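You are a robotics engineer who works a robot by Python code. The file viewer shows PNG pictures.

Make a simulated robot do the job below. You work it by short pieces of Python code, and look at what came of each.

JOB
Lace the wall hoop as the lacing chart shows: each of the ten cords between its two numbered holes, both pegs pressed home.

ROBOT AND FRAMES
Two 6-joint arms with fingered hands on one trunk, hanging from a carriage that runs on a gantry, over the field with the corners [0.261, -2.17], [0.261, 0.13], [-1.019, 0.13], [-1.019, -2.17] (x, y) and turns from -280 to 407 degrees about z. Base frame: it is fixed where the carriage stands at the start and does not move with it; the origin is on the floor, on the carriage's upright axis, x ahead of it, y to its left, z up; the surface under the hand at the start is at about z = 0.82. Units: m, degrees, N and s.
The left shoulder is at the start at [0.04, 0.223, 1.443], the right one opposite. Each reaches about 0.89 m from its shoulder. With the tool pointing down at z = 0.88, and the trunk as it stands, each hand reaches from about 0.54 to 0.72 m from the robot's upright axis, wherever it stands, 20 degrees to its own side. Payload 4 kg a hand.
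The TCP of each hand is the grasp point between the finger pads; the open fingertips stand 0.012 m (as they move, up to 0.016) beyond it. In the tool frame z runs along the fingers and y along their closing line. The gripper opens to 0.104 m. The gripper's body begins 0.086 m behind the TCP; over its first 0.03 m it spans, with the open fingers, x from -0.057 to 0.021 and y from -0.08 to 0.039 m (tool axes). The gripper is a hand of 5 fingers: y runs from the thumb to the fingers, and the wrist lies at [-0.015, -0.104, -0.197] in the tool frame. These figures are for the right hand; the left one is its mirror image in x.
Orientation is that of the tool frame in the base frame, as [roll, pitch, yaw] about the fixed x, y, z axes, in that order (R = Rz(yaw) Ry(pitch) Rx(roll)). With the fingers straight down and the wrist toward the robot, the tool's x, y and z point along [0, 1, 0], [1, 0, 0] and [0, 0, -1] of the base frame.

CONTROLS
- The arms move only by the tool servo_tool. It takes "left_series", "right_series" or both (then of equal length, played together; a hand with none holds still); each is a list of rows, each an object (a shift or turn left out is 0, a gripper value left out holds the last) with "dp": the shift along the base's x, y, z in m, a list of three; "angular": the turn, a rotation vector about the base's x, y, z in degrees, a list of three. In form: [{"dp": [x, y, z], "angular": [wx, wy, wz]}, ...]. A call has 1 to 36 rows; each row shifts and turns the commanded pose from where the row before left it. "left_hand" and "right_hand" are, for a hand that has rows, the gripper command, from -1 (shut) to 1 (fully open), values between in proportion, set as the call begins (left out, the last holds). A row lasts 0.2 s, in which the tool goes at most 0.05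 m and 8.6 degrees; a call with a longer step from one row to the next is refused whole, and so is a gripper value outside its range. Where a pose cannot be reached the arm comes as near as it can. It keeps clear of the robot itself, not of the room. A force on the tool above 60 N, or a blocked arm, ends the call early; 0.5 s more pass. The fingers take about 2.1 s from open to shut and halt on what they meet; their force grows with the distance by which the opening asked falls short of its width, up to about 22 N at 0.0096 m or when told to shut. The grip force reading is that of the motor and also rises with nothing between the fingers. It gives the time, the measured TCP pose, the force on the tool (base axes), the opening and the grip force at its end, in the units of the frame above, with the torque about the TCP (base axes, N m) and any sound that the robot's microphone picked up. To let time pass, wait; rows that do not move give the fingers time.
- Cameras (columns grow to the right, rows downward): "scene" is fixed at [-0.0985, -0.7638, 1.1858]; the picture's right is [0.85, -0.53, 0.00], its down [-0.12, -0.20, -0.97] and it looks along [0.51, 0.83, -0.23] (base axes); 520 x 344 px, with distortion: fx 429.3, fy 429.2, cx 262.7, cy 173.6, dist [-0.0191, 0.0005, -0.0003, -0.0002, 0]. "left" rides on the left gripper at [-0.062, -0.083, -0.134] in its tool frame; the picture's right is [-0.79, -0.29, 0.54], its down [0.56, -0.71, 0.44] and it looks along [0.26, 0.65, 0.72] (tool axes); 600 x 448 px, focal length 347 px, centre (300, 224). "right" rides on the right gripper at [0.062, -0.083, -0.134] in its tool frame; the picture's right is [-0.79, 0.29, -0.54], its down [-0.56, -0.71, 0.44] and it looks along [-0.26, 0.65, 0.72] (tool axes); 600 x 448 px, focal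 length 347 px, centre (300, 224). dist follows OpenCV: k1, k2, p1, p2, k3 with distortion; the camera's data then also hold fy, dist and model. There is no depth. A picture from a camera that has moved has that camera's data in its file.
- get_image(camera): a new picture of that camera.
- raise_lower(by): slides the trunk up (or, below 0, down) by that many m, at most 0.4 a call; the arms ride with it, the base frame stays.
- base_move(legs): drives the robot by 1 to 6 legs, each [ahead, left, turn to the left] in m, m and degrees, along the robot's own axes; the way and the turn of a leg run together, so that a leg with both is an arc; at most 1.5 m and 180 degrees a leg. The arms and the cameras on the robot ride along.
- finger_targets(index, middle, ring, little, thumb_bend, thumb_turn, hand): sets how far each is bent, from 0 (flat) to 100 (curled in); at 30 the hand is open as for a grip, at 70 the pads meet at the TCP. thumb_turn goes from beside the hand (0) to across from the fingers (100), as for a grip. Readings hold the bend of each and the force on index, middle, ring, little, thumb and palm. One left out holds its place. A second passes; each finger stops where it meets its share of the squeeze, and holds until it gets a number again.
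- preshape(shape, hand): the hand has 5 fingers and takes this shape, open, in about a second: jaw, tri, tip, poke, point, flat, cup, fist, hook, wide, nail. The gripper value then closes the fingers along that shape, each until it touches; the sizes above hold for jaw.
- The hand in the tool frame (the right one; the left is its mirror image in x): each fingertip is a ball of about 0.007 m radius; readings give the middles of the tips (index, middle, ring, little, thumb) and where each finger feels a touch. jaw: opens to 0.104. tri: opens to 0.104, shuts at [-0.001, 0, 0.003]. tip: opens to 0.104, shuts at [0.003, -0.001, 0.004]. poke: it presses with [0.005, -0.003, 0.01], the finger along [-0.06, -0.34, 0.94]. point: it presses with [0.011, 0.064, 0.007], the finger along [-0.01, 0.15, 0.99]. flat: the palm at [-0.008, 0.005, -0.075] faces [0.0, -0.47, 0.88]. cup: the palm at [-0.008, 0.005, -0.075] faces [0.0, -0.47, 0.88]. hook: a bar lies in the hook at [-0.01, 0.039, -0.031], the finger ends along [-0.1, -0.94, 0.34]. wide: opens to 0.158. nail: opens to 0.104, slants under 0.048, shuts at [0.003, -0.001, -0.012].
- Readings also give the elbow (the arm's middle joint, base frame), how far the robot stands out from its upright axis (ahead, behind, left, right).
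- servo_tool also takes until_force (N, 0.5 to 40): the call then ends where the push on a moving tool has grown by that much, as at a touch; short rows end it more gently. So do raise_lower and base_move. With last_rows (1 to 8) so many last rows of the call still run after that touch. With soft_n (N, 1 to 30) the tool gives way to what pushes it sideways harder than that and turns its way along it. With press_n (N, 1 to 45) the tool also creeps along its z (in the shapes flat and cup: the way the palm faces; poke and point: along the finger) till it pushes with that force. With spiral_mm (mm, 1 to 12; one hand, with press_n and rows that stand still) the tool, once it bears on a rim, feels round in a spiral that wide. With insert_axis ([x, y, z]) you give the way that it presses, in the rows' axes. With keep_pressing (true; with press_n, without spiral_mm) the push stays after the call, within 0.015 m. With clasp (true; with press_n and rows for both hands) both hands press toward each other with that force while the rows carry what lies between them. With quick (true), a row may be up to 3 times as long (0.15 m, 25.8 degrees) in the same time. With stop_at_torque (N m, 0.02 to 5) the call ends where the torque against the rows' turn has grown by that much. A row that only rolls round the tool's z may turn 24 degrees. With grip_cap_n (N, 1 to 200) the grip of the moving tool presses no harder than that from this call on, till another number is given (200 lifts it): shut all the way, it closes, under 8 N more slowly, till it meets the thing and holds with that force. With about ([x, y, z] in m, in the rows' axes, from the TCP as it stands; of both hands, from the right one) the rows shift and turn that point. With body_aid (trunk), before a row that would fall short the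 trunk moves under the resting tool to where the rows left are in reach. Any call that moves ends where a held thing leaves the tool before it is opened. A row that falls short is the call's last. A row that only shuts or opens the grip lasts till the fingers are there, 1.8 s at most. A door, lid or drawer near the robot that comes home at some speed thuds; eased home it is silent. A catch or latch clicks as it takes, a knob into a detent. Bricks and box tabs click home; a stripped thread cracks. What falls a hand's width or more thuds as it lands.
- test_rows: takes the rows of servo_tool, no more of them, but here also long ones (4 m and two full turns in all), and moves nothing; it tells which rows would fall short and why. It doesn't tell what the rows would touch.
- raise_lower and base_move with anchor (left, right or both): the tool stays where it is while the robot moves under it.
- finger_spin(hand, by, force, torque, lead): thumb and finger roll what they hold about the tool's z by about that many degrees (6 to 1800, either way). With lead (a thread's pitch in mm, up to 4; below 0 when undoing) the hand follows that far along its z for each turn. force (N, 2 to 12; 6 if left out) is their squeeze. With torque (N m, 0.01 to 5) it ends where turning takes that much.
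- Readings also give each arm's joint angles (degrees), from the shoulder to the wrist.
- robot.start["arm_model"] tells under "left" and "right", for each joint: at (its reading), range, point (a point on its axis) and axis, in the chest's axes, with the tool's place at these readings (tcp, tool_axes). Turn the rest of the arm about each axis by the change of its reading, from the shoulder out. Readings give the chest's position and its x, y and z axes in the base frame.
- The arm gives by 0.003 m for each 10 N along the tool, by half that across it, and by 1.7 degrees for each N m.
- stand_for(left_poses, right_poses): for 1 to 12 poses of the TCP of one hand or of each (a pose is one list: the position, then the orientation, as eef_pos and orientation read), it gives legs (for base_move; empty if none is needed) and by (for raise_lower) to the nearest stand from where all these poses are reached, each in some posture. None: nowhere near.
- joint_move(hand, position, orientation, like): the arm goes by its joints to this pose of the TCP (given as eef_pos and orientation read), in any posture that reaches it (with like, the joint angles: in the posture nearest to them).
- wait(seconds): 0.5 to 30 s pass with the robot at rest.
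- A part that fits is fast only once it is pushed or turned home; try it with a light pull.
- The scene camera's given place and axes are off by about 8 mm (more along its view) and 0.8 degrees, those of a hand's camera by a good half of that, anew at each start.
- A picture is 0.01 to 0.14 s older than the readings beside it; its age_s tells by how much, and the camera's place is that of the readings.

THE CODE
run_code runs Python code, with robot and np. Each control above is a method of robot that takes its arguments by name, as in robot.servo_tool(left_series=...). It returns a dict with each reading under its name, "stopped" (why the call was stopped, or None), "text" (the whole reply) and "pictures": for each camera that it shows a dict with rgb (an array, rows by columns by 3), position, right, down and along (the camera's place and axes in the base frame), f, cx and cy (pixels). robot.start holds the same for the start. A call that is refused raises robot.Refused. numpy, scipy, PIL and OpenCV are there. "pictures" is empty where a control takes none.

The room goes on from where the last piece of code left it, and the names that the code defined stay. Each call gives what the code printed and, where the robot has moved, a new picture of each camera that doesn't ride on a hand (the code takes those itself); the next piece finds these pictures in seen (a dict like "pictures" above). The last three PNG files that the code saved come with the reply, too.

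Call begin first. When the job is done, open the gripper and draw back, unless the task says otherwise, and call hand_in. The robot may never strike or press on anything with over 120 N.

Request:
begin()

```text
The code runs in /workdir/runs/start0.
t: 0.0
left_eef_pos: [0.5922, 0.4252, 1.0365]
left_orientation: [180.0, 0.0, 90.1]
left_contact_force: [-0.1, 0.4, 0.0]
left_moment: [-0.01, 0.01, 0.0]
left_grip_width: 0.1036
left_gripper_force: 0.2
left_shape: jaw
left_bend: [30.0, 30.0, 30.0, 30.0, 30.0, 98.0]
left_finger forces: [0.0, 0.1, 0.0, 0.1, 0.0, 0.1]
left_fingertips: [[-0.0111, 0.0574, 0.003], [0.0099, 0.0591, 0.0045], [0.0312, 0.0597, -0.0003], [0.0553, 0.0549, -0.0176], [-0.0002, -0.059, 0.0016]]
left_joint angles: [22.4, 23.0, 0.0, 86.3, 23.4, -72.0, -1.5]
left_elbow: [0.1879, 0.3547, 1.1623]
right_eef_pos: [0.4871, -0.3853, 1.0364]
right_orientation: [180.0, 0.0, 90.1]
right_contact_force: [0.6, -0.4, 0.3]
right_moment: [0.01, 0.02, 0.05]
right_grip_width: 0.1035
right_gripper_force: 0.0
right_shape: jaw
right_bend: [30.0, 30.0, 30.0, 30.0, 30.0, 98.0]
right_finger forces: [0.0, 0.0, 0.1, 0.1, 0.0, 0.0]
right_fingertips: [[0.0106, 0.0577, 0.0025], [-0.0103, 0.0591, 0.0047], [-0.0308, 0.0592, 0.0005], [-0.0552, 0.0549, -0.0177], [0.0, -0.0587, 0.0014]]
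right_joint angles: [-65.3, 130.1, 0.0, 102.6, -25.2, -22.5, 154.2]
right_elbow: [0.255, -0.4858, 1.5083]
trunk travel left (down, up): [-0.696, 0.104]
robot x, y, heading: [-0.0003, -0.0001, 0.2]
stands out: [0.668, 0.094, 0.487, 0.56]
chest position: [-0.0002, 0.0002, 1.4431]
chest axes: [[1.0, 0.0, 0.0], [0.0, 1.0, 0.0], [0.0, 0.0, 1.0]]
at 0 s; pictures: scene
```

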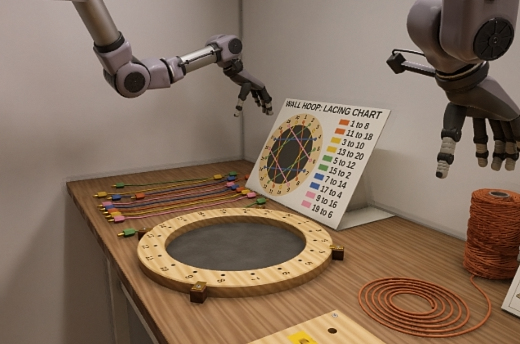

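```python
from PIL import Image
import cv2, json
print(robot.start.keys())
print(robot.start['arm_model'])
def save(p,name,scale=1):
    im=Image.fromarray(p['rgb'])
    if scale!=1: im=im.resize((int(im.width*scale),int(im.height*scale)),Image.LANCZOS)
    im.save(name)
for c in ['scene','left','right']:
    r=robot.get_image(camera=c)
    p=r['pictures'][c]
    print({k:v for k,v in p.items() if k!='rgb'})
    save(p,c+'.png',2.5 if c=='scene' else 1.5)
print(r['text'])
```

```text
dict_keys(['stopped', 'text', 't', 'left_eef_pos', 'left_orientation', 'left_contact_force', 'left_moment', 'left_grip_width', 'left_gripper_force', 'left_shape', 'left_bend', 'left_finger forces', 'left_fingertips', 'left_joint angles', 'left_elbow', 'right_eef_pos', 'right_orientation', 'right_contact_force', 'right_moment', 'right_grip_width', 'right_gripper_force', 'right_shape', 'right_bend', 'right_finger forces', 'right_fingertips', 'right_joint angles', 'right_elbow', 'trunk travel left (down, up)', 'robot x, y, heading', 'stands out', 'chest position', 'chest axes', 'pictures', 'arm_model'])
{'left': {'at': [22.39, 23.01, 0.0, 86.28, 23.43, -71.97, -1.53], 'range': [[-66.0, 170.0], [-23.0, 147.0], [0.0, 0.0], [2.0, 144.0], [-164.0, 164.0], [-115.0, 115.0], [-172.0, 172.0]], 'point': [[0.04, 0.1524, 0.0], [0.04, 0.223, 0.0], [0.0762, 0.2633, -0.0878], [0.1886, 0.3575, -0.2813], [0.2909, 0.3718, -0.2757], [0.4881, 0.4397, -0.2084], [0.5212, 0.4397, -0.2524]], 'axis': [[0.0, -1.0, 0.0], [0.9246, 0.0, 0.3809], [0.0, 0.0, 0.0], [0.1489, -0.9205, -0.3614], [-0.9454, -0.0254, -0.3249], [0.0213, -0.9996, 0.016], [-0.6019, -0.0001, 0.7986]], 'slides': [False, False, False, False, False, False, False], 'tcp': [0.5926, 0.4247, -0.4057], 'tool_axes': [[-0.0001, 1.0, 0.0], [1.0, 0.0001, 0.0], [0.0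, 0.0, -1.0]]}, 'right': {'at': [-65.29, 130.08, 0.0, 102.57, -25.2, -22.51, 154.23], 'range': [[-66.0, 170.0], [-23.0, 147.0], [0.0, 0.0], [2.0, 144.0], [-164.0, 164.0], [-115.0, 115.0], [-172.0, 172.0]], 'point': [[0.04, -0.1523, 0.0], [0.04, -0.223, 0.0], [0.1004, -0.302, 0.0278], [0.254, -0.4863, 0.0651], [0.3017, -0.4924, -0.0263], [0.3824, -0.4011, -0.2085], [0.4155, -0.4011, -0.2524]], 'axis': [[0.0, -1.0, 0.0], [-0.418, 0.0, 0.9084], [0.0, 0.0, 0.0], [0.695, 0.6439, 0.3198], [0.2807, 0.1665, -0.9452], [0.347, 0.9006, 0.2617], [0.6019, 0.0001, -0.7986]], 'slides': [False, False, False, False, False, False, False], 'tcp': [0.4869, -0.3861, -0.4057], 'tool_axes': [[-0.0002, 1.0, 0.0], [1.0, 0.0002, 0.0001], [0.0001, 0.0, -1.0]]}}
{'position': array([-0.0985, -0.7638,  1.1858]), 'right': array([ 0.851 , -0.5252,  0.    ]), 'down': array([-0.1226, -0.1986, -0.9724]), 'along': array([ 0.5107,  0.8275, -0.2334]), 'f': 429.3, 'cx': 262.7, 'cy': 173.6, 'fy': 429.2, 'dist': array([-0.0191,  0.0005, -0.0003, -0.0002,  0.    ]), 'model': 'radial', 'age_s': 0.1}
{'position': array([0.5094, 0.3645, 1.1699]), 'right': array([-0.2882, -0.7889, -0.5427]), 'down': array([-0.7058,  0.558 , -0.4363]), 'along': array([ 0.6471,  0.2573, -0.7177]), 'f': 346.8, 'cx': 300.0, 'cy': 224.0, 'age_s': 0.047}
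{'position': array([ 0.4039, -0.3248,  1.1713]), 'right': array([ 0.2878, -0.7889,  0.543 ]), 'down': array([-0.7061, -0.5578, -0.4362]), 'along': array([ 0.647 , -0.2578, -0.7176]), 'f': 346.8, 'cx': 300.0, 'cy': 224.0, 'age_s': 0.023}
taken
at 0 s; pictures: scene.png, left.png, right.png
```

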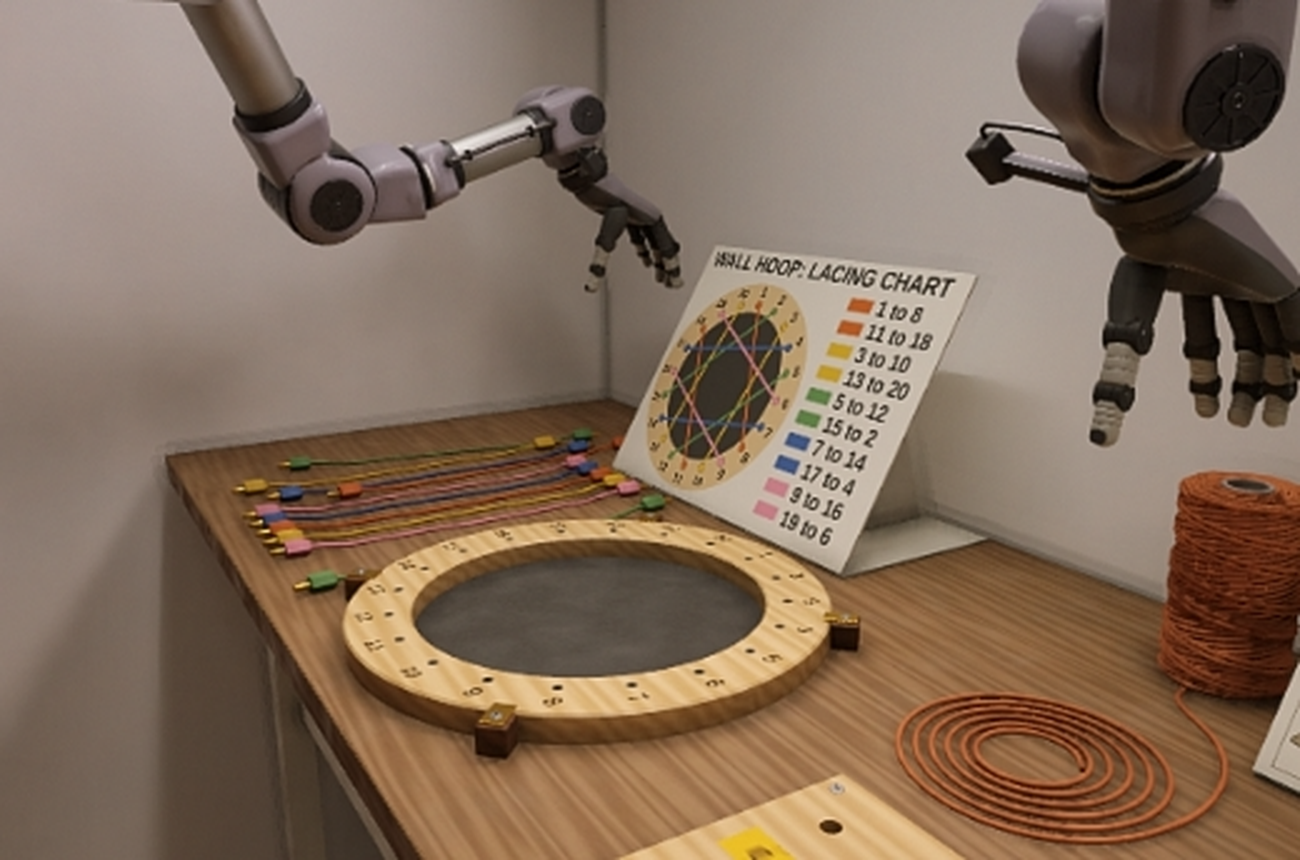

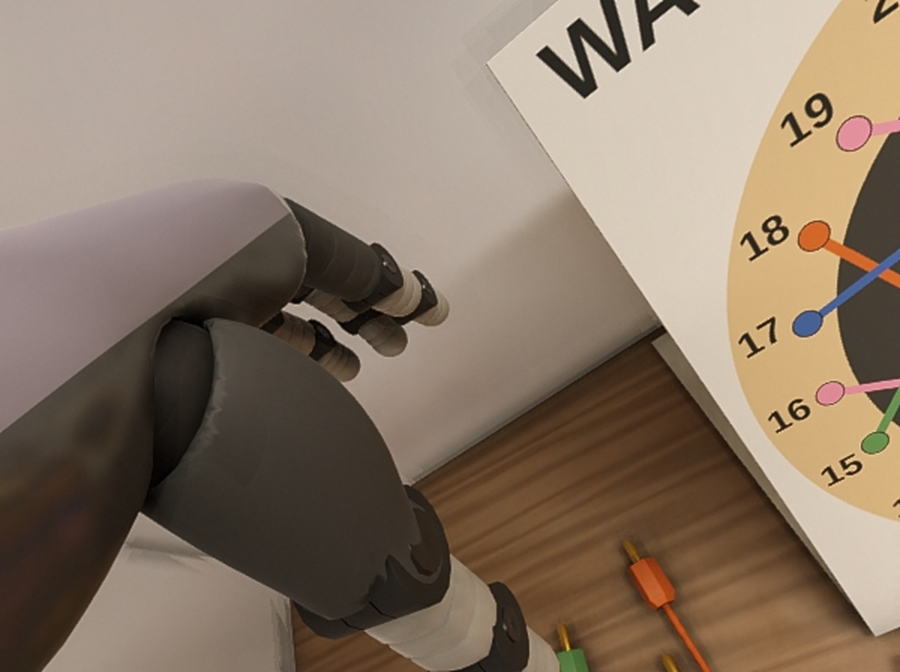

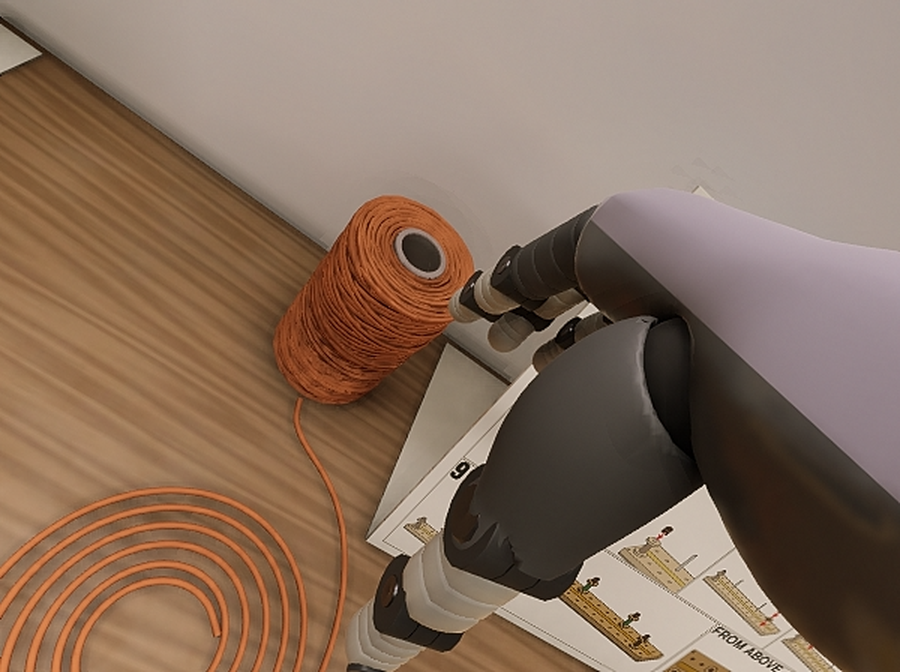

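```python
from scipy.spatial.transform import Rotation as Rot
np.set_printoptions(precision=4,suppress=True,linewidth=160)
def ray(p,u,v):
    x=(u-p['cx'])/p['f']; y=(v-p['cy'])/p.get('fy',p['f'])
    if 'dist' in p:
        K=np.eye(3)
        x,y=cv2.undistortPoints(np.array([[[x,y]]],float),K,np.array(p['dist']))[0,0]
    d=np.array(p['along'])+x*np.array(p['right'])+y*np.array(p['down'])
    return np.array(p['position']),d/np.linalg.norm(d)
def onz(p,u,v,z):
    o,d=ray(p,u,v); return o+d*(z-o[2])/d[2]
def proj(p,X):
    X=np.asarray(X,float)-p['position']
    z=X@p['along']; x=X@p['right']/z; y=X@p['down']/z
    if 'dist' in p:
        r2=x*x+y*y; k=1+p['dist'][0]*r2+p['dist'][1]*r2*r2; x=x*k;y=y*k
    return np.stack([p['cx']+p['f']*x,p['cy']+p['f']*y],-1)
S0=robot.get_image(camera='scene')['pictures']['scene']
for n,(u,v),z in [('hoop L',(345,620),.84),('hoop R',(832,610),.84),('hoop near',(590,717),.84),('hoop far',(590,520),.84),('h7',(632,685),.84),('green peg',(320,581),.825),('green2',(651,502),.825),('pink',(295,548),.825),('pink2',(628,487),.825),('far green',(298,463),.825),('far green2',(581,435),.825),('yellow',(253,486),.825),('corner',(166,455),.82),('corner2',(608,399),.82),('edge',(420,858),.82),('chartBL',(613,470),.82),('chartBR',(842,575),.82),('chartback',(987,538),.82),('spool',(1230,690),.82),('board',(840,774),.84)]:
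    print(n,onz(S0,u/2.5,v/2.5,z))
import time
```

```text
hoop L [0.1092 0.0491 0.84  ]
hoop R [ 0.4554 -0.1401  0.84  ]
hoop near [ 0.2015 -0.1941  0.84  ]
hoop far [0.399  0.1738 0.84  ]
h7 [ 0.2482 -0.1691  0.84  ]
green peg [0.124  0.1854 0.825 ]
green2 [0.511  0.2362 0.825 ]
pink [0.1265 0.2895 0.825 ]
pink2 [0.5192 0.3025 0.825 ]
far green [0.2103 0.6224 0.825 ]
far green2 [0.5952 0.5672 0.825 ]
yellow [0.1377 0.5421 0.825 ]
corner [0.072  0.7782 0.82  ]
corner2 [0.7649 0.7921 0.82  ]
edge [ 0.0631 -0.2529  0.82  ]
chartBL [0.5504 0.3943 0.82  ]
chartBR [ 0.5511 -0.0444  0.82  ]
chartback [ 0.7508 -0.0428  0.82  ]
spool [ 0.6368 -0.3744  0.82  ]
board [ 0.2952 -0.3338  0.84  ]
at 0 s; pictures: none, as the robot has not moved
```

```python
AM=robot.start['arm_model']
def R_of(o): return Rot.from_euler('xyz',o,degrees=True).as_matrix()
def o_of(R): return Rot.from_matrix(R).as_euler('xyz',degrees=True)
def rotv(v): return Rot.from_rotvec(np.radians(np.asarray(v,float))).as_matrix()
print(AM['left']['tool_axes'])
r=robot.base_move(legs=[[-0.3,0,0]])
print(r['text'])
for c in ['left','right']:
    p=robot.get_image(camera=c)['pictures'][c]; save(p,c+'.png',1.5)
```

```text
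[[-0.0001, 1.0, 0.0], [1.0, 0.0001, 0.0], [0.0, 0.0, -1.0]]
t: 2.3
left_eef_pos: [0.2946, 0.4259, 1.0366]
left_orientation: [180.0, 0.0, 90.2]
left_contact_force: [-0.8, 0.8, -0.6]
left_moment: [0.0, -0.02, -0.03]
left_grip_width: 0.1036
left_gripper_force: 0.0
left_shape: jaw
left_bend: [30.0, 30.0, 30.0, 30.0, 30.0, 98.0]
left_finger forces: [0.1, 0.0, 0.0, 0.1, 0.0, 0.1]
left_fingertips: [[-0.0111, 0.0574, 0.003], [0.0099, 0.0591, 0.0045], [0.0312, 0.0597, -0.0003], [0.0553, 0.0549, -0.0176], [-0.0002, -0.059, 0.0016]]
left_joint angles: [22.4, 23.0, 0.0, 86.3, 23.4, -72.0, -1.5]
left_elbow: [-0.1104, 0.3576, 1.1607]
right_eef_pos: [0.1889, -0.3857, 1.0366]
right_orientation: [180.0, 0.0, 90.2]
right_contact_force: [-0.1, -0.9, 0.8]
right_moment: [-0.01, 0.01, -0.01]
right_grip_width: 0.1039
right_gripper_force: 0.0
right_shape: jaw
right_bend: [30.0, 30.0, 30.0, 30.0, 30.0, 98.0]
right_finger forces: [0.0, 0.0, 0.0, 0.0, 0.1, 0.0]
right_fingertips: [[0.0106, 0.0577, 0.0025], [-0.0103, 0.0591, 0.0047], [-0.0308, 0.0592, 0.0005], [-0.0552, 0.0549, -0.0177], [0.0, -0.0587, 0.0014]]
right_joint angles: [-65.3, 130.1, 0.0, 102.6, -25.2, -22.5, 154.2]
right_elbow: [-0.0432, -0.487, 1.508]
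trunk travel left (down, up): [-0.696, 0.104]
robot x, y, heading: [-0.2973, -0.0012, 0.0]
stands out: [0.668, 0.094, 0.487, 0.56]
chest position: [-0.2987, 0.0002, 1.4425]
chest axes: [[1.0, 0.0016, -0.0001], [-0.0016, 1.0, 0.0], [0.0001, 0.0, 1.0]]
at 2 s; pictures: scene, left.png, right.png
```

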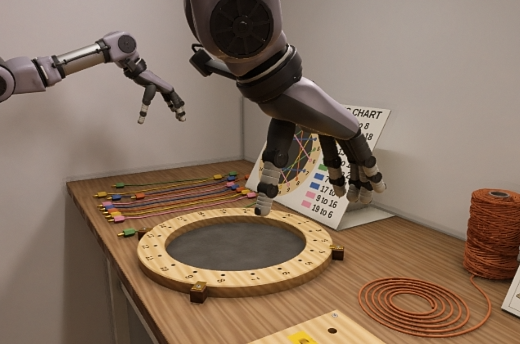

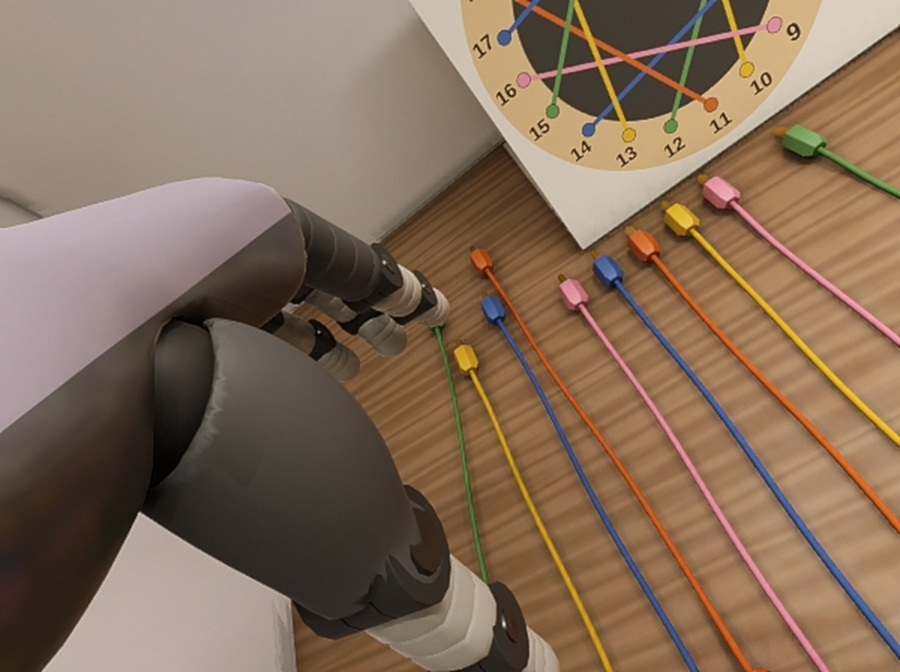

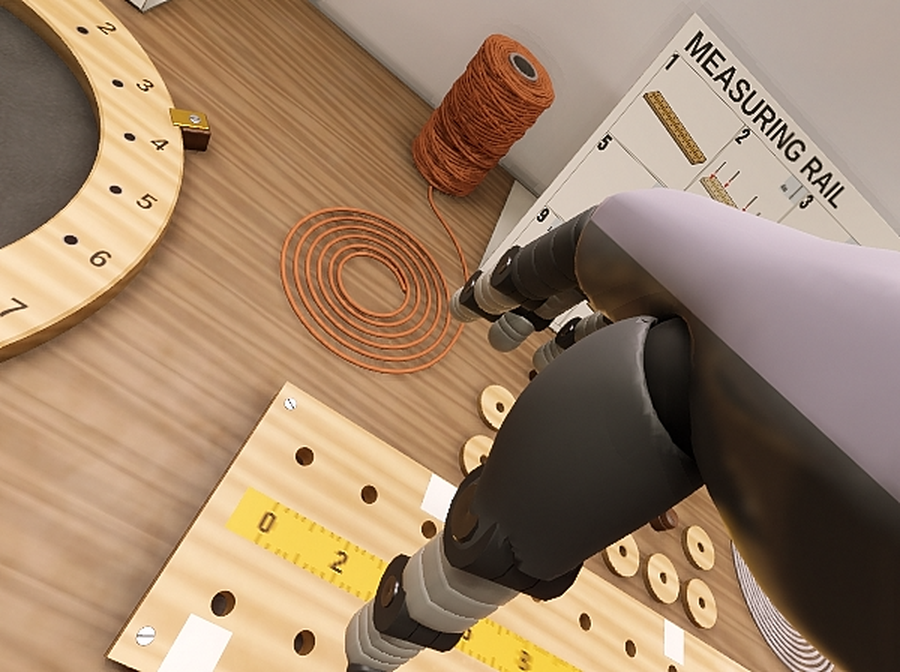

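```python
from scipy.optimize import least_squares
IDX=[0,1,3,4,5,6]
def _rod(a,t):
    K=np.array([[0,-a[2],a[1]],[a[2],0,-a[0]],[-a[1],a[0],0]])
    return np.eye(3)+np.sin(t)*K+(1-np.cos(t))*K@K
class Arm:
    def __init__(s,h):
        m=AM[h]; s.h=h
        s.at=np.array(m['at'])[IDX]; s.rng=np.array(m['range'])[IDX]
        s.pt=np.array(m['point'])[IDX]; a=np.array(m['axis'])[IDX]; s.ax=a/np.linalg.norm(a,axis=1)[:,None]
        s.tcp=np.array(m['tcp']); s.R0=Rot.from_matrix(np.array(m['tool_axes']).T).as_matrix()
    def fk(s,q,full=False):
        R=np.eye(3); t=np.zeros(3); P=[];A=[]
        for i in range(6):
            P.append(R@s.pt[i]+t); A.append(R@s.ax[i])
            Ri=_rod(s.ax[i],np.radians(q[i]-s.at[i])); ti=s.pt[i]-Ri@s.pt[i]
            t=R@ti+t; R=R@Ri
        p=R@s.tcp+t; Rt=R@s.R0
        if full: return p,Rt,np.array(P),np.array(A)
        return p,Rt
    def ik(s,p,R,q0,it=40,margin=0):
        q=np.array(q0,float).copy()
        for k in range(it):
            pp,RR,P,A=s.fk(q,True)
            e=np.r_[p-pp,0.3*Rot.from_matrix(R@RR.T).as_rotvec()]
            if np.linalg.norm(e)<2e-5: break
            J=np.r_[np.cross(A,pp-P).T,0.3*A.T]
            dq=np.linalg.solve(J.T@J+1e-5*np.eye(6),J.T@e)
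            n=np.abs(dq).max()
            if n>0.4: dq*=0.4/n
            q=np.clip(q+np.degrees(dq),s.rng[:,0]+margin,s.rng[:,1]-margin)
        return q,np.linalg.norm(e)
ARM={h:Arm(h) for h in ['left','right']}
ST=dict(r)
def upd(r):
    global ST
    if 'left_eef_pos' in r: ST=dict(r)
    return r
def pos(h): return np.array(ST[h+'_eef_pos'])
def ori(h): return R_of(ST[h+'_orientation'])
def qq(h): return np.array(ST[h+'_joint angles'])[IDX]
def chest(): return np.array(ST['chest position']),np.array(ST['chest axes']).T
for h in ARM:
    p,R=ARM[h].fk(qq(h)); c,C=chest()
    print(c+C@p,pos(h),o_of(C@R))
    p,R,P,A=ARM[h].fk(qq(h),True); print((P-p)@R, A@R)
    print(ARM[h].fk(np.zeros(6),True))
```

```text
[0.2932 0.4258 1.0369] [0.2946 0.4259 1.0366] [-179.9919   -0.0034   90.1196]
[[-0.272  -0.5528 -0.4055]
 [-0.2014 -0.5527 -0.4055]
 [-0.067  -0.404  -0.1242]
 [-0.0528 -0.3017 -0.1299]
 [ 0.015  -0.1045 -0.1973]
 [ 0.015  -0.0714 -0.1533]] [[-1.     -0.0005 -0.0001]
 [-0.0004  0.9245 -0.3811]
 [-0.9206  0.1485  0.3611]
 [-0.0248 -0.9452  0.3254]
 [-0.9997  0.0208 -0.0157]
 [-0.     -0.6019 -0.7986]]
(array([ 0.0047,  0.2705, -0.8735]), array([[-0.0002,  0.7986, -0.6018],
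       [ 1.    ,  0.0002, -0.0002],
       [-0.0001, -0.6018, -0.7986]]), array([[ 0.04  ,  0.1524,  0.    ],
       [ 0.04  ,  0.223 ,  0.    ],
       [ 0.0702,  0.223 , -0.3441],
       [ 0.0399,  0.223 , -0.443 ],
       [ 0.04  ,  0.2855, -0.653 ],
       [ 0.0399,  0.2855, -0.7081]]), array([[ 0.    , -1.    ,  0.    ],
       [ 1.    ,  0.    , -0.    ],
       [ 0.    , -1.    ,  0.    ],
       [ 0.    ,  0.    ,  1.    ],
       [ 0.0001, -1.    ,  0.0001],
       [-0.0001,  0.    ,  1.    ]]))
[ 0.1885 -0.3848  1.0366] [ 0.1889 -0.3857  1.0366] [-179.9617    0.0021   90.1575]
[[ 0.234  -0.4466 -0.4056]
 [ 0.1633 -0.4467 -0.4056]
 [-0.1002 -0.233  -0.4708]
 [-0.1063 -0.1853 -0.3794]
 [-0.015  -0.1045 -0.1972]
 [-0.015  -0.0714 -0.1533]] [[-1.     -0.0011  0.    ]
 [ 0.0004 -0.4184 -0.9083]
 [ 0.6434  0.6954 -0.32  ]
 [ 0.1666  0.2809  0.9452]
 [ 0.9003  0.3476 -0.262 ]
 [-0.      0.6018  0.7986]]
(array([ 0.0048, -0.2706, -0.8734]), array([[-0.0001,  0.7986, -0.6018],
       [ 1.    ,  0.    , -0.0001],
       [-0.0001, -0.6018, -0.7986]]), array([[ 0.04  , -0.1523,  0.    ],
       [ 0.04  , -0.223 ,  0.    ],
       [ 0.0703, -0.223 , -0.3442],
       [ 0.0401, -0.223 , -0.4429],
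       [ 0.0401, -0.2856, -0.653 ],
       [ 0.0401, -0.2856, -0.708 ]]), array([[ 0.    , -1.    ,  0.    ],
       [-1.    ,  0.    ,  0.    ],
       [ 0.    , -1.    ,  0.0001],
       [-0.    , -0.0001, -1.    ],
       [ 0.0001, -1.    ,  0.0001],
       [ 0.    , -0.0001, -1.    ]]))
at 2 s; pictures: none, as the robot has not moved
```

```python
def show(r,h):
    print('t',r['t'],'stop',r['stopped'],'pos',r[h+'_eef_pos'],'ori',r[h+'_orientation'],'F',r[h+'_contact_force'],'M',r[h+'_moment'],'w',r[h+'_grip_width'],'gf',r[h+'_gripper_force'],'ff',r[h+'_finger forces'])
def tips(r,h): print(r[h+'_bend'],r[h+'_fingertips'],r[h+'_grip_width'])
def pic(c): return robot.get_image(camera=c)['pictures'][c]
ims=[];ims2=[]
for sh in ['tip','tri','nail']:
    r=upd(robot.preshape(shape=sh,hand='right')); print(sh); tips(r,'right')
    r=upd(robot.servo_tool(right_series=[{}],right_hand=-0.65)); tips(r,'right')
    ims.append(pic('scene')['rgb'][0:260,160:420]); ims2.append(pic('right')['rgb'])
print(r['text'])
Image.fromarray(np.hstack(ims)).resize((260*3*2,260*2),Image.LANCZOS).save('a.png')
Image.fromarray(np.hstack(ims2)).save('b.png')
```

```text
tip
[32.0, 92.0, 93.0, 93.0, 30.0, 98.0] [[0.0107, 0.058, 0.0023], [-0.0103, -0.0029, -0.0452], [-0.026, -0.0073, -0.0538], [-0.0421, -0.0104, -0.0566], [0.0, -0.0587, 0.0014]] 0.0988
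[71.0, 94.0, 96.0, 97.0, 62.0, 100.0] [[0.0055, 0.0076, 0.0021], [-0.0099, -0.0038, -0.048], [-0.0258, -0.0077, -0.0567], [-0.0412, -0.0088, -0.0627], [0.0012, -0.0131, 0.0018]] 0.0191
tri
[31.0, 34.0, 95.0, 96.0, 34.0, 98.0] [[0.0105, 0.057, 0.0038], [-0.0097, 0.0546, 0.0037], [-0.0264, -0.007, -0.0556], [-0.0422, -0.0096, -0.0619], [0.0006, -0.0577, 0.0017]] 0.094
[65.0, 64.0, 95.0, 97.0, 62.0, 100.0] [[0.0066, 0.0153, 0.0024], [-0.0099, 0.0164, 0.0029], [-0.0261, -0.0075, -0.0559], [-0.0422, -0.0096, -0.0619], [0.0002, -0.0157, 0.0028]] 0.0193
nail
[31.0, 90.0, 95.0, 96.0, 35.0, 98.0] [[0.0115, 0.0571, 0.0037], [-0.0102, -0.0037, -0.0427], [-0.0252, -0.0071, -0.0546], [-0.0422, -0.0096, -0.0619], [-0.0002, -0.0572, 0.0025]] 0.0976
[72.0, 93.0, 95.0, 96.0, 50.0, 100.0] [[0.0063, 0.0155, -0.012], [-0.0107, -0.0047, -0.0471], [-0.0252, -0.0071, -0.0546], [-0.0422, -0.0096, -0.0619], [0.0011, -0.0185, -0.0133]] 0.0173
t: 12.1
left_eef_pos: [0.2942, 0.4258, 1.0367]
left_orientation: [180.0, 0.0, 90.2]
left_contact_force: [0.7, -0.8, 0.6]
left_mean force: [0.05, -0.06, 0.1]
left_moment: [0.0, 0.04, 0.03]
left_grip_width: 0.1036
left_gripper_force: 0.2
left_shape: jaw
left_bend: [30.0, 30.0, 30.0, 30.0, 30.0, 98.0]
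left_finger forces: [0.1, 0.0, 0.1, 0.1, 0.0, 0.0]
left_fingertips: [[-0.0111, 0.0574, 0.003], [0.0099, 0.0591, 0.0045], [0.0312, 0.0597, -0.0003], [0.0553, 0.0549, -0.0176], [-0.0002, -0.059, 0.0016]]
left_joint angles: [22.4, 23.0, 0.0, 86.3, 23.4, -72.0, -1.5]
left_elbow: [-0.1104, 0.3576, 1.1607]
right_eef_pos: [0.1885, -0.3857, 1.0366]
right_orientation: [180.0, 0.0, 90.2]
right_contact_force: [0.3, 1.1, 0.7]
right_mean force: [-0.12, -0.12, 0.03]
right_moment: [0.0, -0.01, 0.0]
right_grip_width: 0.0173
right_gripper_force: 0.1
right_shape: nail
right_bend: [72.0, 93.0, 95.0, 96.0, 50.0, 100.0]
right_finger forces: [0.1, 0.0, 0.0, 0.1, 0.0, 0.0]
right_fingertips: [[0.0063, 0.0155, -0.012], [-0.0107, -0.0047, -0.0471], [-0.0252, -0.0071, -0.0546], [-0.0422, -0.0096, -0.0619], [0.0011, -0.0185, -0.0133]]
right_joint angles: [-65.3, 130.1, 0.0, 102.6, -25.2, -22.5, 154.2]
right_elbow: [-0.0427, -0.4891, 1.5097]
right joints allow a turn about the tool's z of: [40.0, 0.0]
trunk travel left (down, up): [-0.696, 0.104]
robot x, y, heading: [-0.2978, -0.0012, 0.0]
stands out: [0.668, 0.094, 0.487, 0.56]
chest position: [-0.2991, 0.0002, 1.4426]
chest axes: [[1.0, 0.0016, 0.0], [-0.0016, 1.0, 0.0], [0.0, 0.0, 1.0]]
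at 12 s; pictures: scene, a.png, b.png
```

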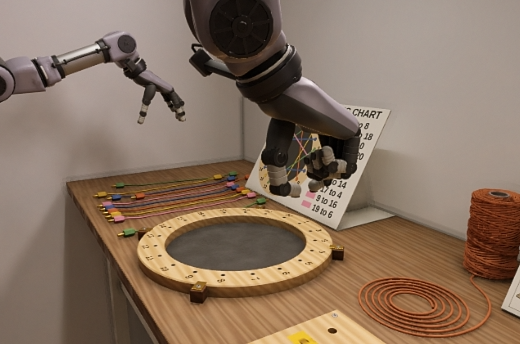

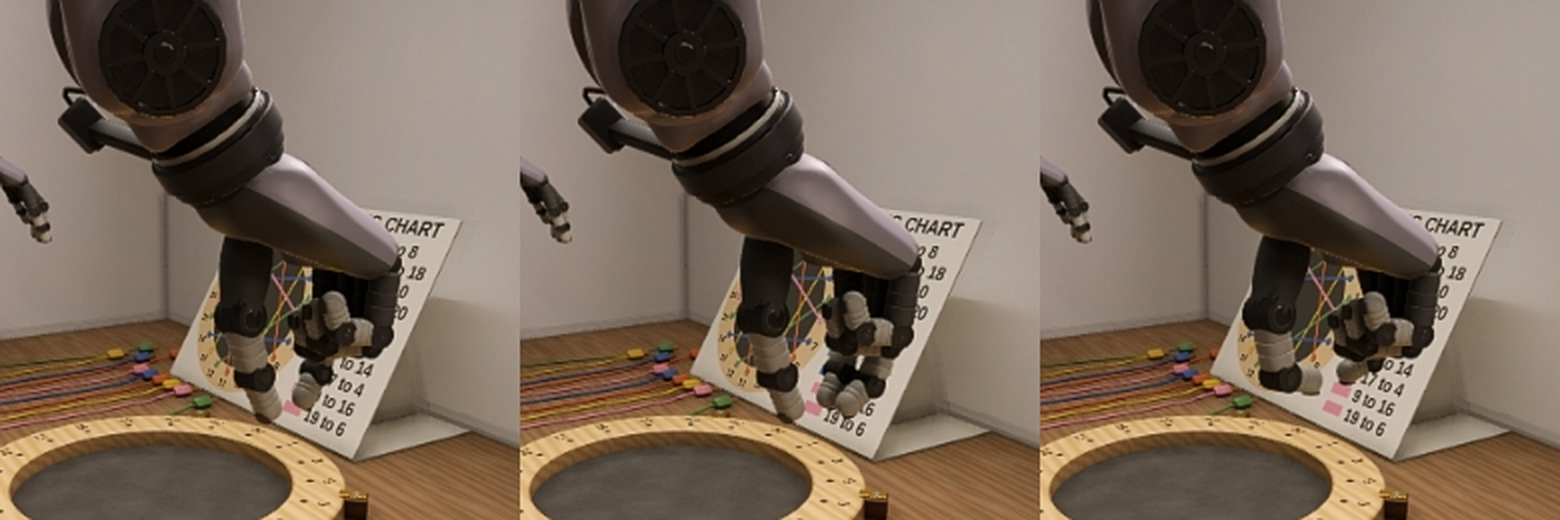

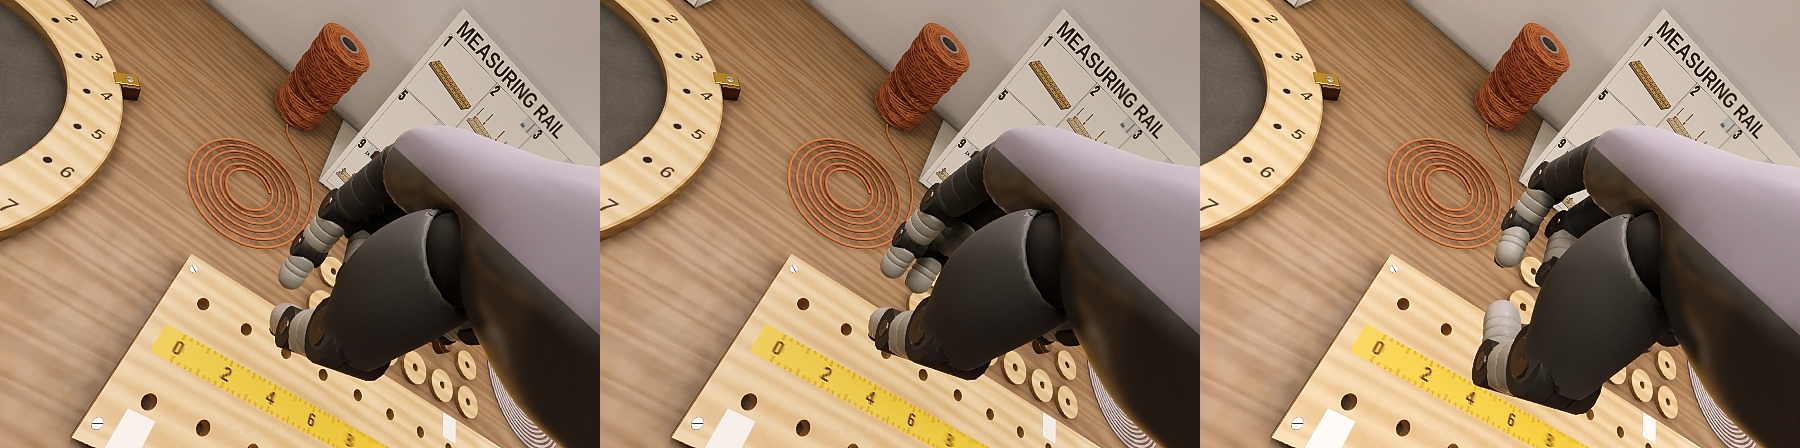

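```python
CAMP={'left':np.array([-0.062,-0.083,-0.134]),'right':np.array([0.062,-0.083,-0.134])}
p=pic('left'); CAMP['left']=ori('left').T@(p['position']-pos('left')); CAMR={'left':ori('left').T@np.array([p['right'],p['down'],p['along']]).T}
p=pic('right'); CAMP['right']=ori('right').T@(p['position']-pos('right')); CAMR['right']=ori('right').T@np.array([p['right'],p['down'],p['along']]).T
print(CAMP,CAMR)
def tochest(p,R):
    c,C=chest(); return C.T@(p-c),C.T@R
def path_check(h,p0,R0,p1,R1,q0=None,n=None):
    q=qq(h) if q0 is None else q0
    rv=Rot.from_matrix(R1@R0.T).as_rotvec()
    n=n or max(2,int(max(np.linalg.norm(p1-p0)/0.03,np.linalg.norm(rv)/0.08))+1)
    worst=0;jump=0;Q=[]
    for i in range(1,n+1):
        s=i/n; pc,Rc=tochest(p0+(p1-p0)*s,Rot.from_rotvec(rv*s).as_matrix()@R0)
        q2,e=ARM[h].ik(pc,Rc,q); worst=max(worst,e); jump=max(jump,np.abs(q2-q).max()); q=q2; Q.append(q)
    return worst,jump,np.array(Q)
def rows_to(h,p1,R1=None,v=0.035,w=7.0):
    p0,R0=pos(h),ori(h)
    if R1 is None: R1=R0
    d=np.asarray(p1)-p0; rv=np.degrees(Rot.from_matrix(R1@R0.T).as_rotvec())
    n=max(1,int(np.ceil(max(np.linalg.norm(d)/v,np.linalg.norm(rv)/w))))
    return [{'dp':(d/n).tolist(),'angular':(rv/n).tolist()} for _ in range(n)]
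def move(h,p1,R1=None,v=0.035,w=7.0,check=True,quiet=False,**kw):
    p1=np.asarray(p1,float)
    if R1 is None: R1=ori(h)
    if check:
        e,j,Q=path_check(h,pos(h),ori(h),p1,R1)
        if e>0.002 or j>30: raise RuntimeError(f'path bad e={e:.4f} jump={j:.1f} q={Q[-1]}')
    rows=rows_to(h,p1,R1,v,w)
    while rows:
        r=upd(robot.servo_tool(**{h+'_series':rows[:36]},**kw)); rows=rows[36:]
        if r['stopped']: break
    if not quiet or r['stopped']:
        print(h,'stop',r['stopped'],'err mm',((pos(h)-p1)*1000).round(1),'deg',np.degrees(Rot.from_matrix(ori(h)@R1.T).as_rotvec()).round(1),'q',qq(h),'F',r[h+'_contact_force'])
    return r
def lookpose(h,cam,target,yaw):
    # camera at cam looking at target; picture-up toward horizontal direction yaw (deg)
    a=np.asarray(target,float)-cam; a/=np.linalg.norm(a)
    up=np.array([np.cos(np.radians(yaw)),np.sin(np.radians(yaw)),0.0])
    d=-(up-a*(up@a)); d/=np.linalg.norm(d); rr=np.cross(d,a)
    R=np.array([rr,d,a]).T@CAMR[h].T
    R=Rot.from_matrix(R).as_matrix()
    return np.asarray(cam)-R@CAMP[h],R
upd(robot.preshape(shape='tip',hand='left')); upd(robot.servo_tool(left_series=[{}],left_hand=-0.6))
for yaw in [-60,-40,-20,0,20,40]:
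    P,R=lookpose('left',np.array([0.2,0.42,1.12]),[0.22,0.42,0.82],yaw)
    e,j,Q=path_check('left',pos('left'),ori('left'),P,R); print(yaw,P,o_of(R),e,j,Q[-1])
```

```text
{'left': array([-0.062 , -0.0838, -0.1341]), 'right': array([ 0.0597, -0.0822, -0.1349])} {'left': array([[-0.7883,  0.5595,  0.2562],
       [-0.2901, -0.7051,  0.647 ],
       [ 0.5427,  0.4357,  0.7181]]), 'right': array([[-0.7883, -0.5582, -0.2585],
       [ 0.2886, -0.7066,  0.6462],
       [-0.5434,  0.4348,  0.7181]])}
-60 [0.1945 0.4497 0.9528] [-141.5385   13.2281   64.4457] 1.482401795161872e-05 8.295820653762334 [ 43.5601  20.1262  39.3931  23.4739 -94.7534 -41.3292]
-40 [0.1854 0.4422 0.9522] [-141.9055   14.5024   84.3067] 1.5987768890940545e-05 6.350077979297815 [ 36.121   23.5783  51.1838  32.1052 -95.7496 -19.8147]
-20 [0.1793 0.4321 0.9518] [-141.8024   15.8237  104.312 ] 4.020018169749348e-06 3.973021034447214 [ 27.7735  26.892   63.2278  39.5263 -93.8703   3.2945]
0 [0.1771 0.4204 0.9517] [-141.2313   17.0317  124.4708] 8.737851323088837e-07 3.0372926787609367 [ 19.4695  29.5195  74.2623  43.8104 -89.4648  27.1081]
20 [0.179  0.4087 0.9518] [-140.2546   17.9758  144.762 ] 4.3623308803287283e-07 4.019373410262877 [ 12.1711  30.6699  83.5907  43.4763 -84.2834  51.0519]
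40 [0.1848 0.3984 0.9522] [-138.9905   18.5369  165.1363] 1.8184680758360733e-07 4.3906672989495075 [  6.8525  29.5629  90.6641  38.2083 -80.5388  74.5589]
at 15 s; pictures: scene
```

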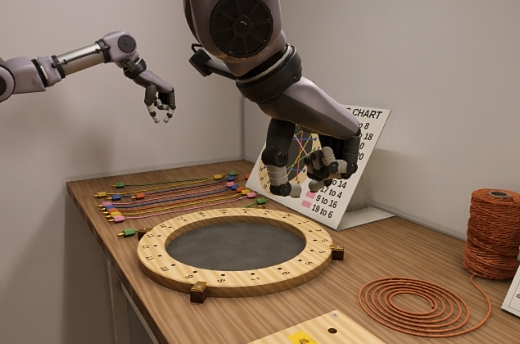

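```python
VIEWS=[]
def snap(h,tag=''):
    r=robot.get_image(camera=h); p=r['pictures'][h]
    p=dict(p); p['h']=h; p['tag']=tag
    if h!='scene':
        p['tp']=pos(h); p['tR']=ori(h); p['tips']=np.array(ST[h+'_fingertips']); p['q']=qq(h)
    VIEWS.append(p); p['i']=len(VIEWS)-1; return p
P,R=lookpose('left',np.array([0.17,0.46,1.12]),[0.17,0.46,0.82],0)
move('left',P,R); p=snap('left'); save(p,'a.png',2)
P,R=lookpose('left',np.array([0.42,0.48,1.12]),[0.47,0.48,0.82],0)
move('left',P,R); p=snap('left'); save(p,'b.png',2)
```

```text
left stop None err mm [-0.7 -0.6  2.2] deg [-0.4 -0.3 -0.2] q [ 15.1  36.4  75.7  50.9 -91.1  26.5] F [0.2, -0.2, -0.2]
Traceback (most recent call last):
  File "code7", line 12, in <module>
    move('left',P,R); p=snap('left'); save(p,'b.png',2)
    ~~~~^^^^^^^^^^^^
  File "code6", line 28, in move
    if e>0.002 or j>30: raise RuntimeError(f'path bad e={e:.4f} jump={j:.1f} q={Q[-1]}')
                        ^^^^^^^^^^^^^^^^^^^^^^^^^^^^^^^^^^^^^^^^^^^^^^^^^^^^^^^^^^^^^^^^
RuntimeError: path bad e=0.1539 jump=22.8 q=[ 55.9217  19.4235  24.9183  28.2325 -79.0985   3.9043]
at 17 s; pictures: scene, a.png
```

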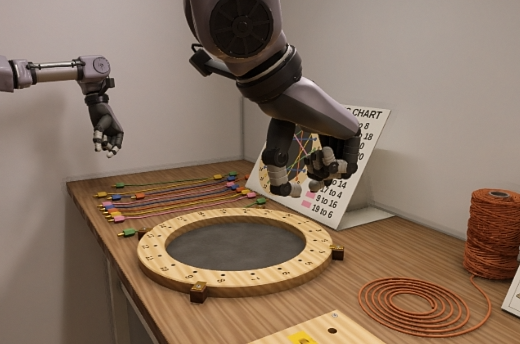

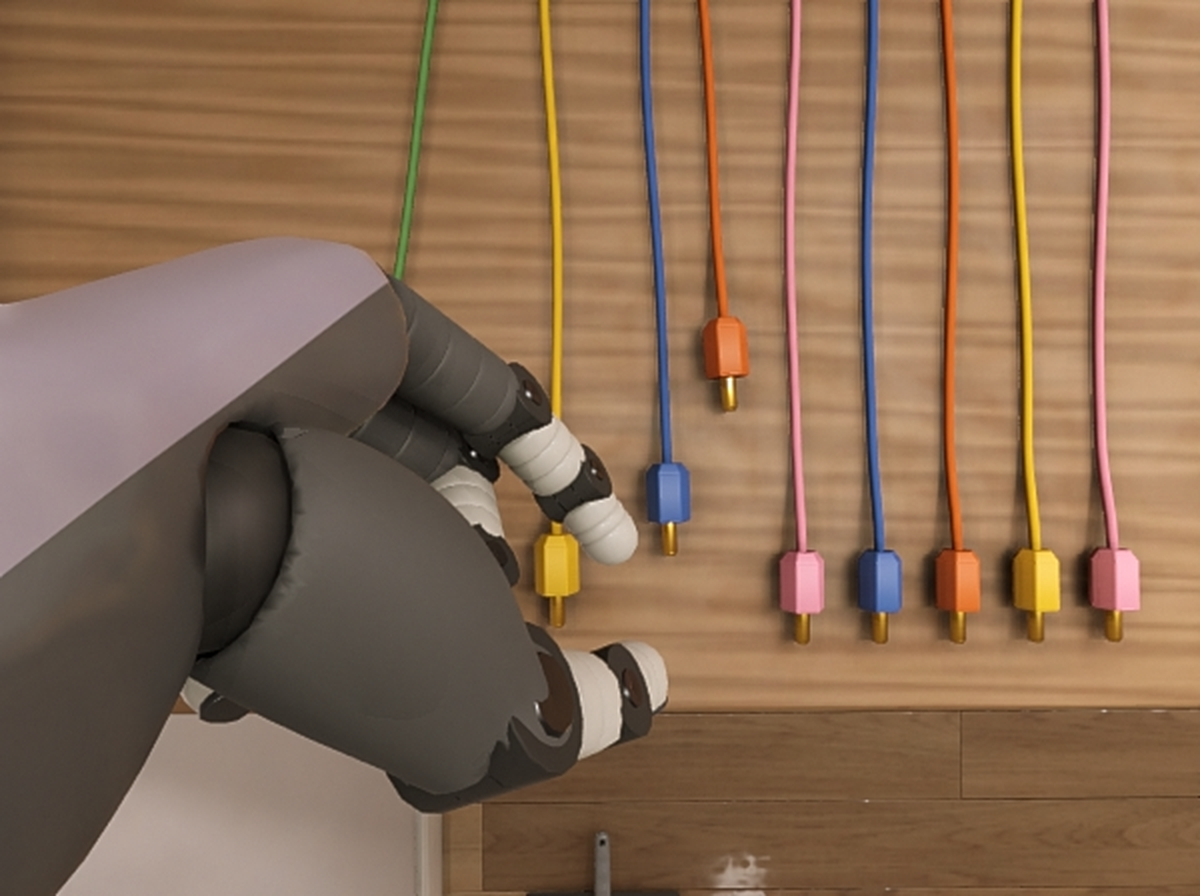

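```python
P,R=lookpose('left',np.array([0.17,0.28,1.06]),[0.17,0.28,0.82],0)
print(P)
move('left',P,R); p=snap('left'); save(p,'a.png',2)
P,R=lookpose('left',np.array([0.02,0.31,1.00]),[0.15,0.31,0.82],0)
print(P)
move('left',P,R); p=snap('left'); save(p,'b.png',2)
```

```text
[0.136  0.2804 0.8936]
left stop None err mm [-1.3  0.5 -1.3] deg [ 0.1  0.1 -0.2] q [ 10.2  12.2  84.6  27.1 -90.9  34.1] F [-0.4, 0.6, 0.7]
[0.0899 0.3104 0.8452]
left stop None err mm [ 0.8 -1.1 -0.2] deg [-0.1  0.1  0.3] q [-16.5  19.7  95.6  40.8 -40.2  20.3] F [0.4, 0.0, -0.3]
at 21 s; pictures: scene, a.png, b.png
```

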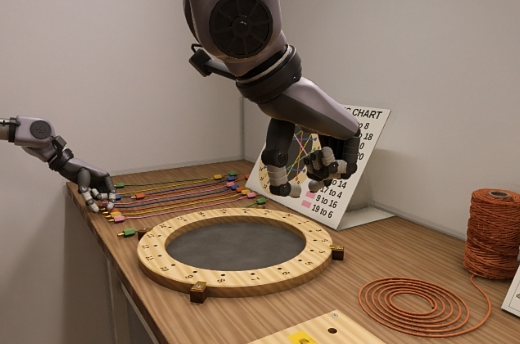

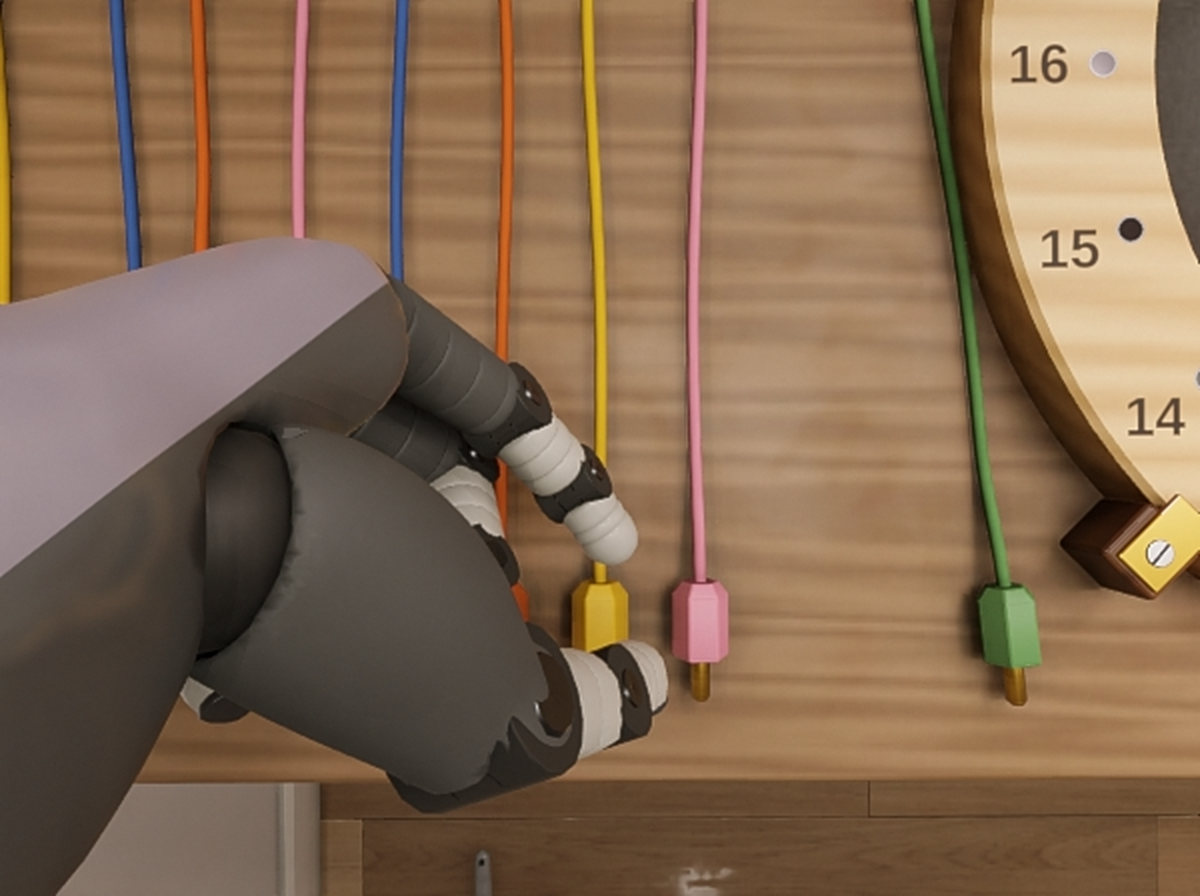

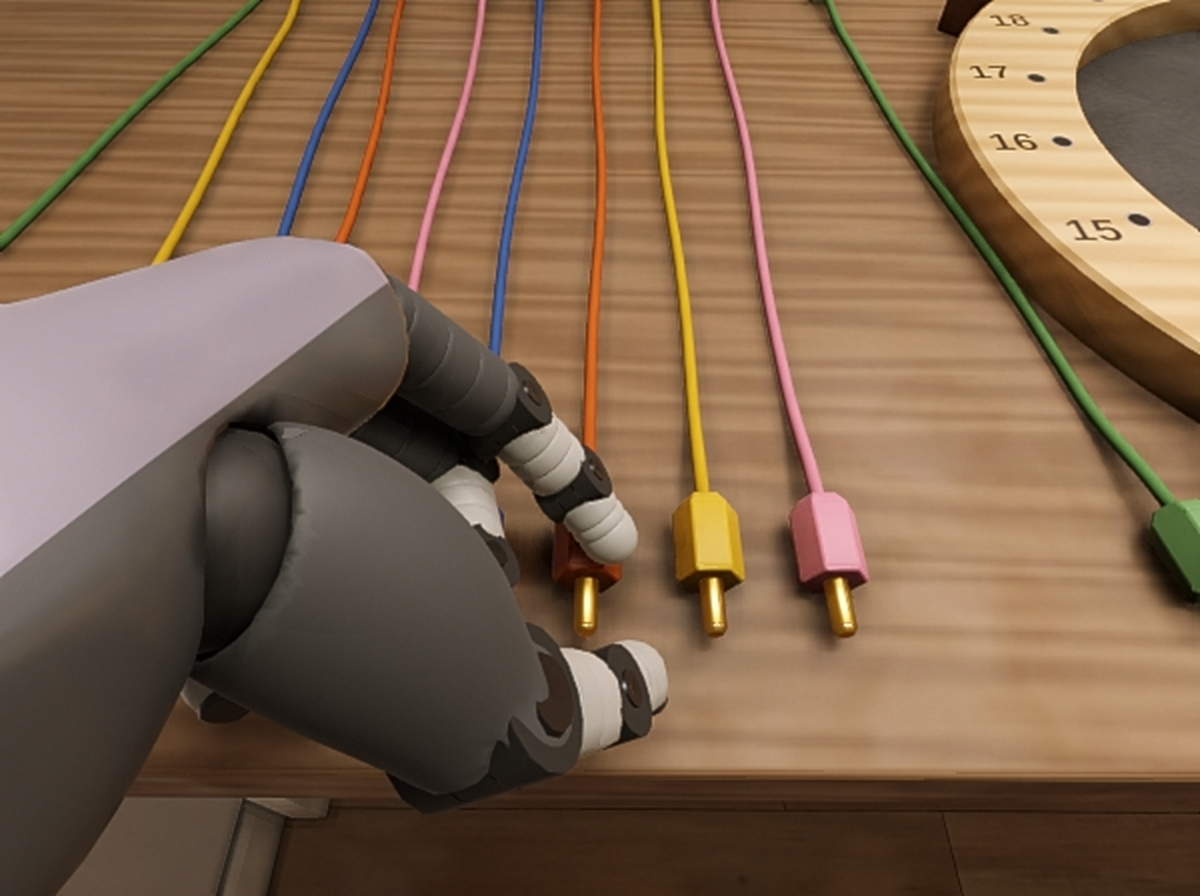

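```python
move('left',pos('left')+[0,0,0.13])
P,R=lookpose('left',np.array([0.2,0.2,1.22]),[0.26,0.12,0.82],0); print(P)
move('left',P,R); p=snap('left'); save(p,'a.png',2)
r=upd(robot.base_move(legs=[[0.2,0,0]])); print(pos('left'),pos('right'))
p=snap('left'); save(p,'b.png',2)
```

```text
left stop None err mm [ 1.   0.1 -0.9] deg [ 0.2 -0.1  0. ] q [-22.9  31.5 119.7  35.1 -50.8  43. ] F [-0.1, -0.1, -0.3]
[0.1906 0.1671 1.0536]
left stop None err mm [-0.5 -0.6  0.6] deg [0.1 0.2 0.1] q [  16.9    2.8  105.    29.9 -106.    47. ] F [1.1, -0.1, 0.7]
[0.3901 0.1685 1.0545] [ 0.3887 -0.3847  1.037 ]
at 26 s; pictures: scene, a.png, b.png
```

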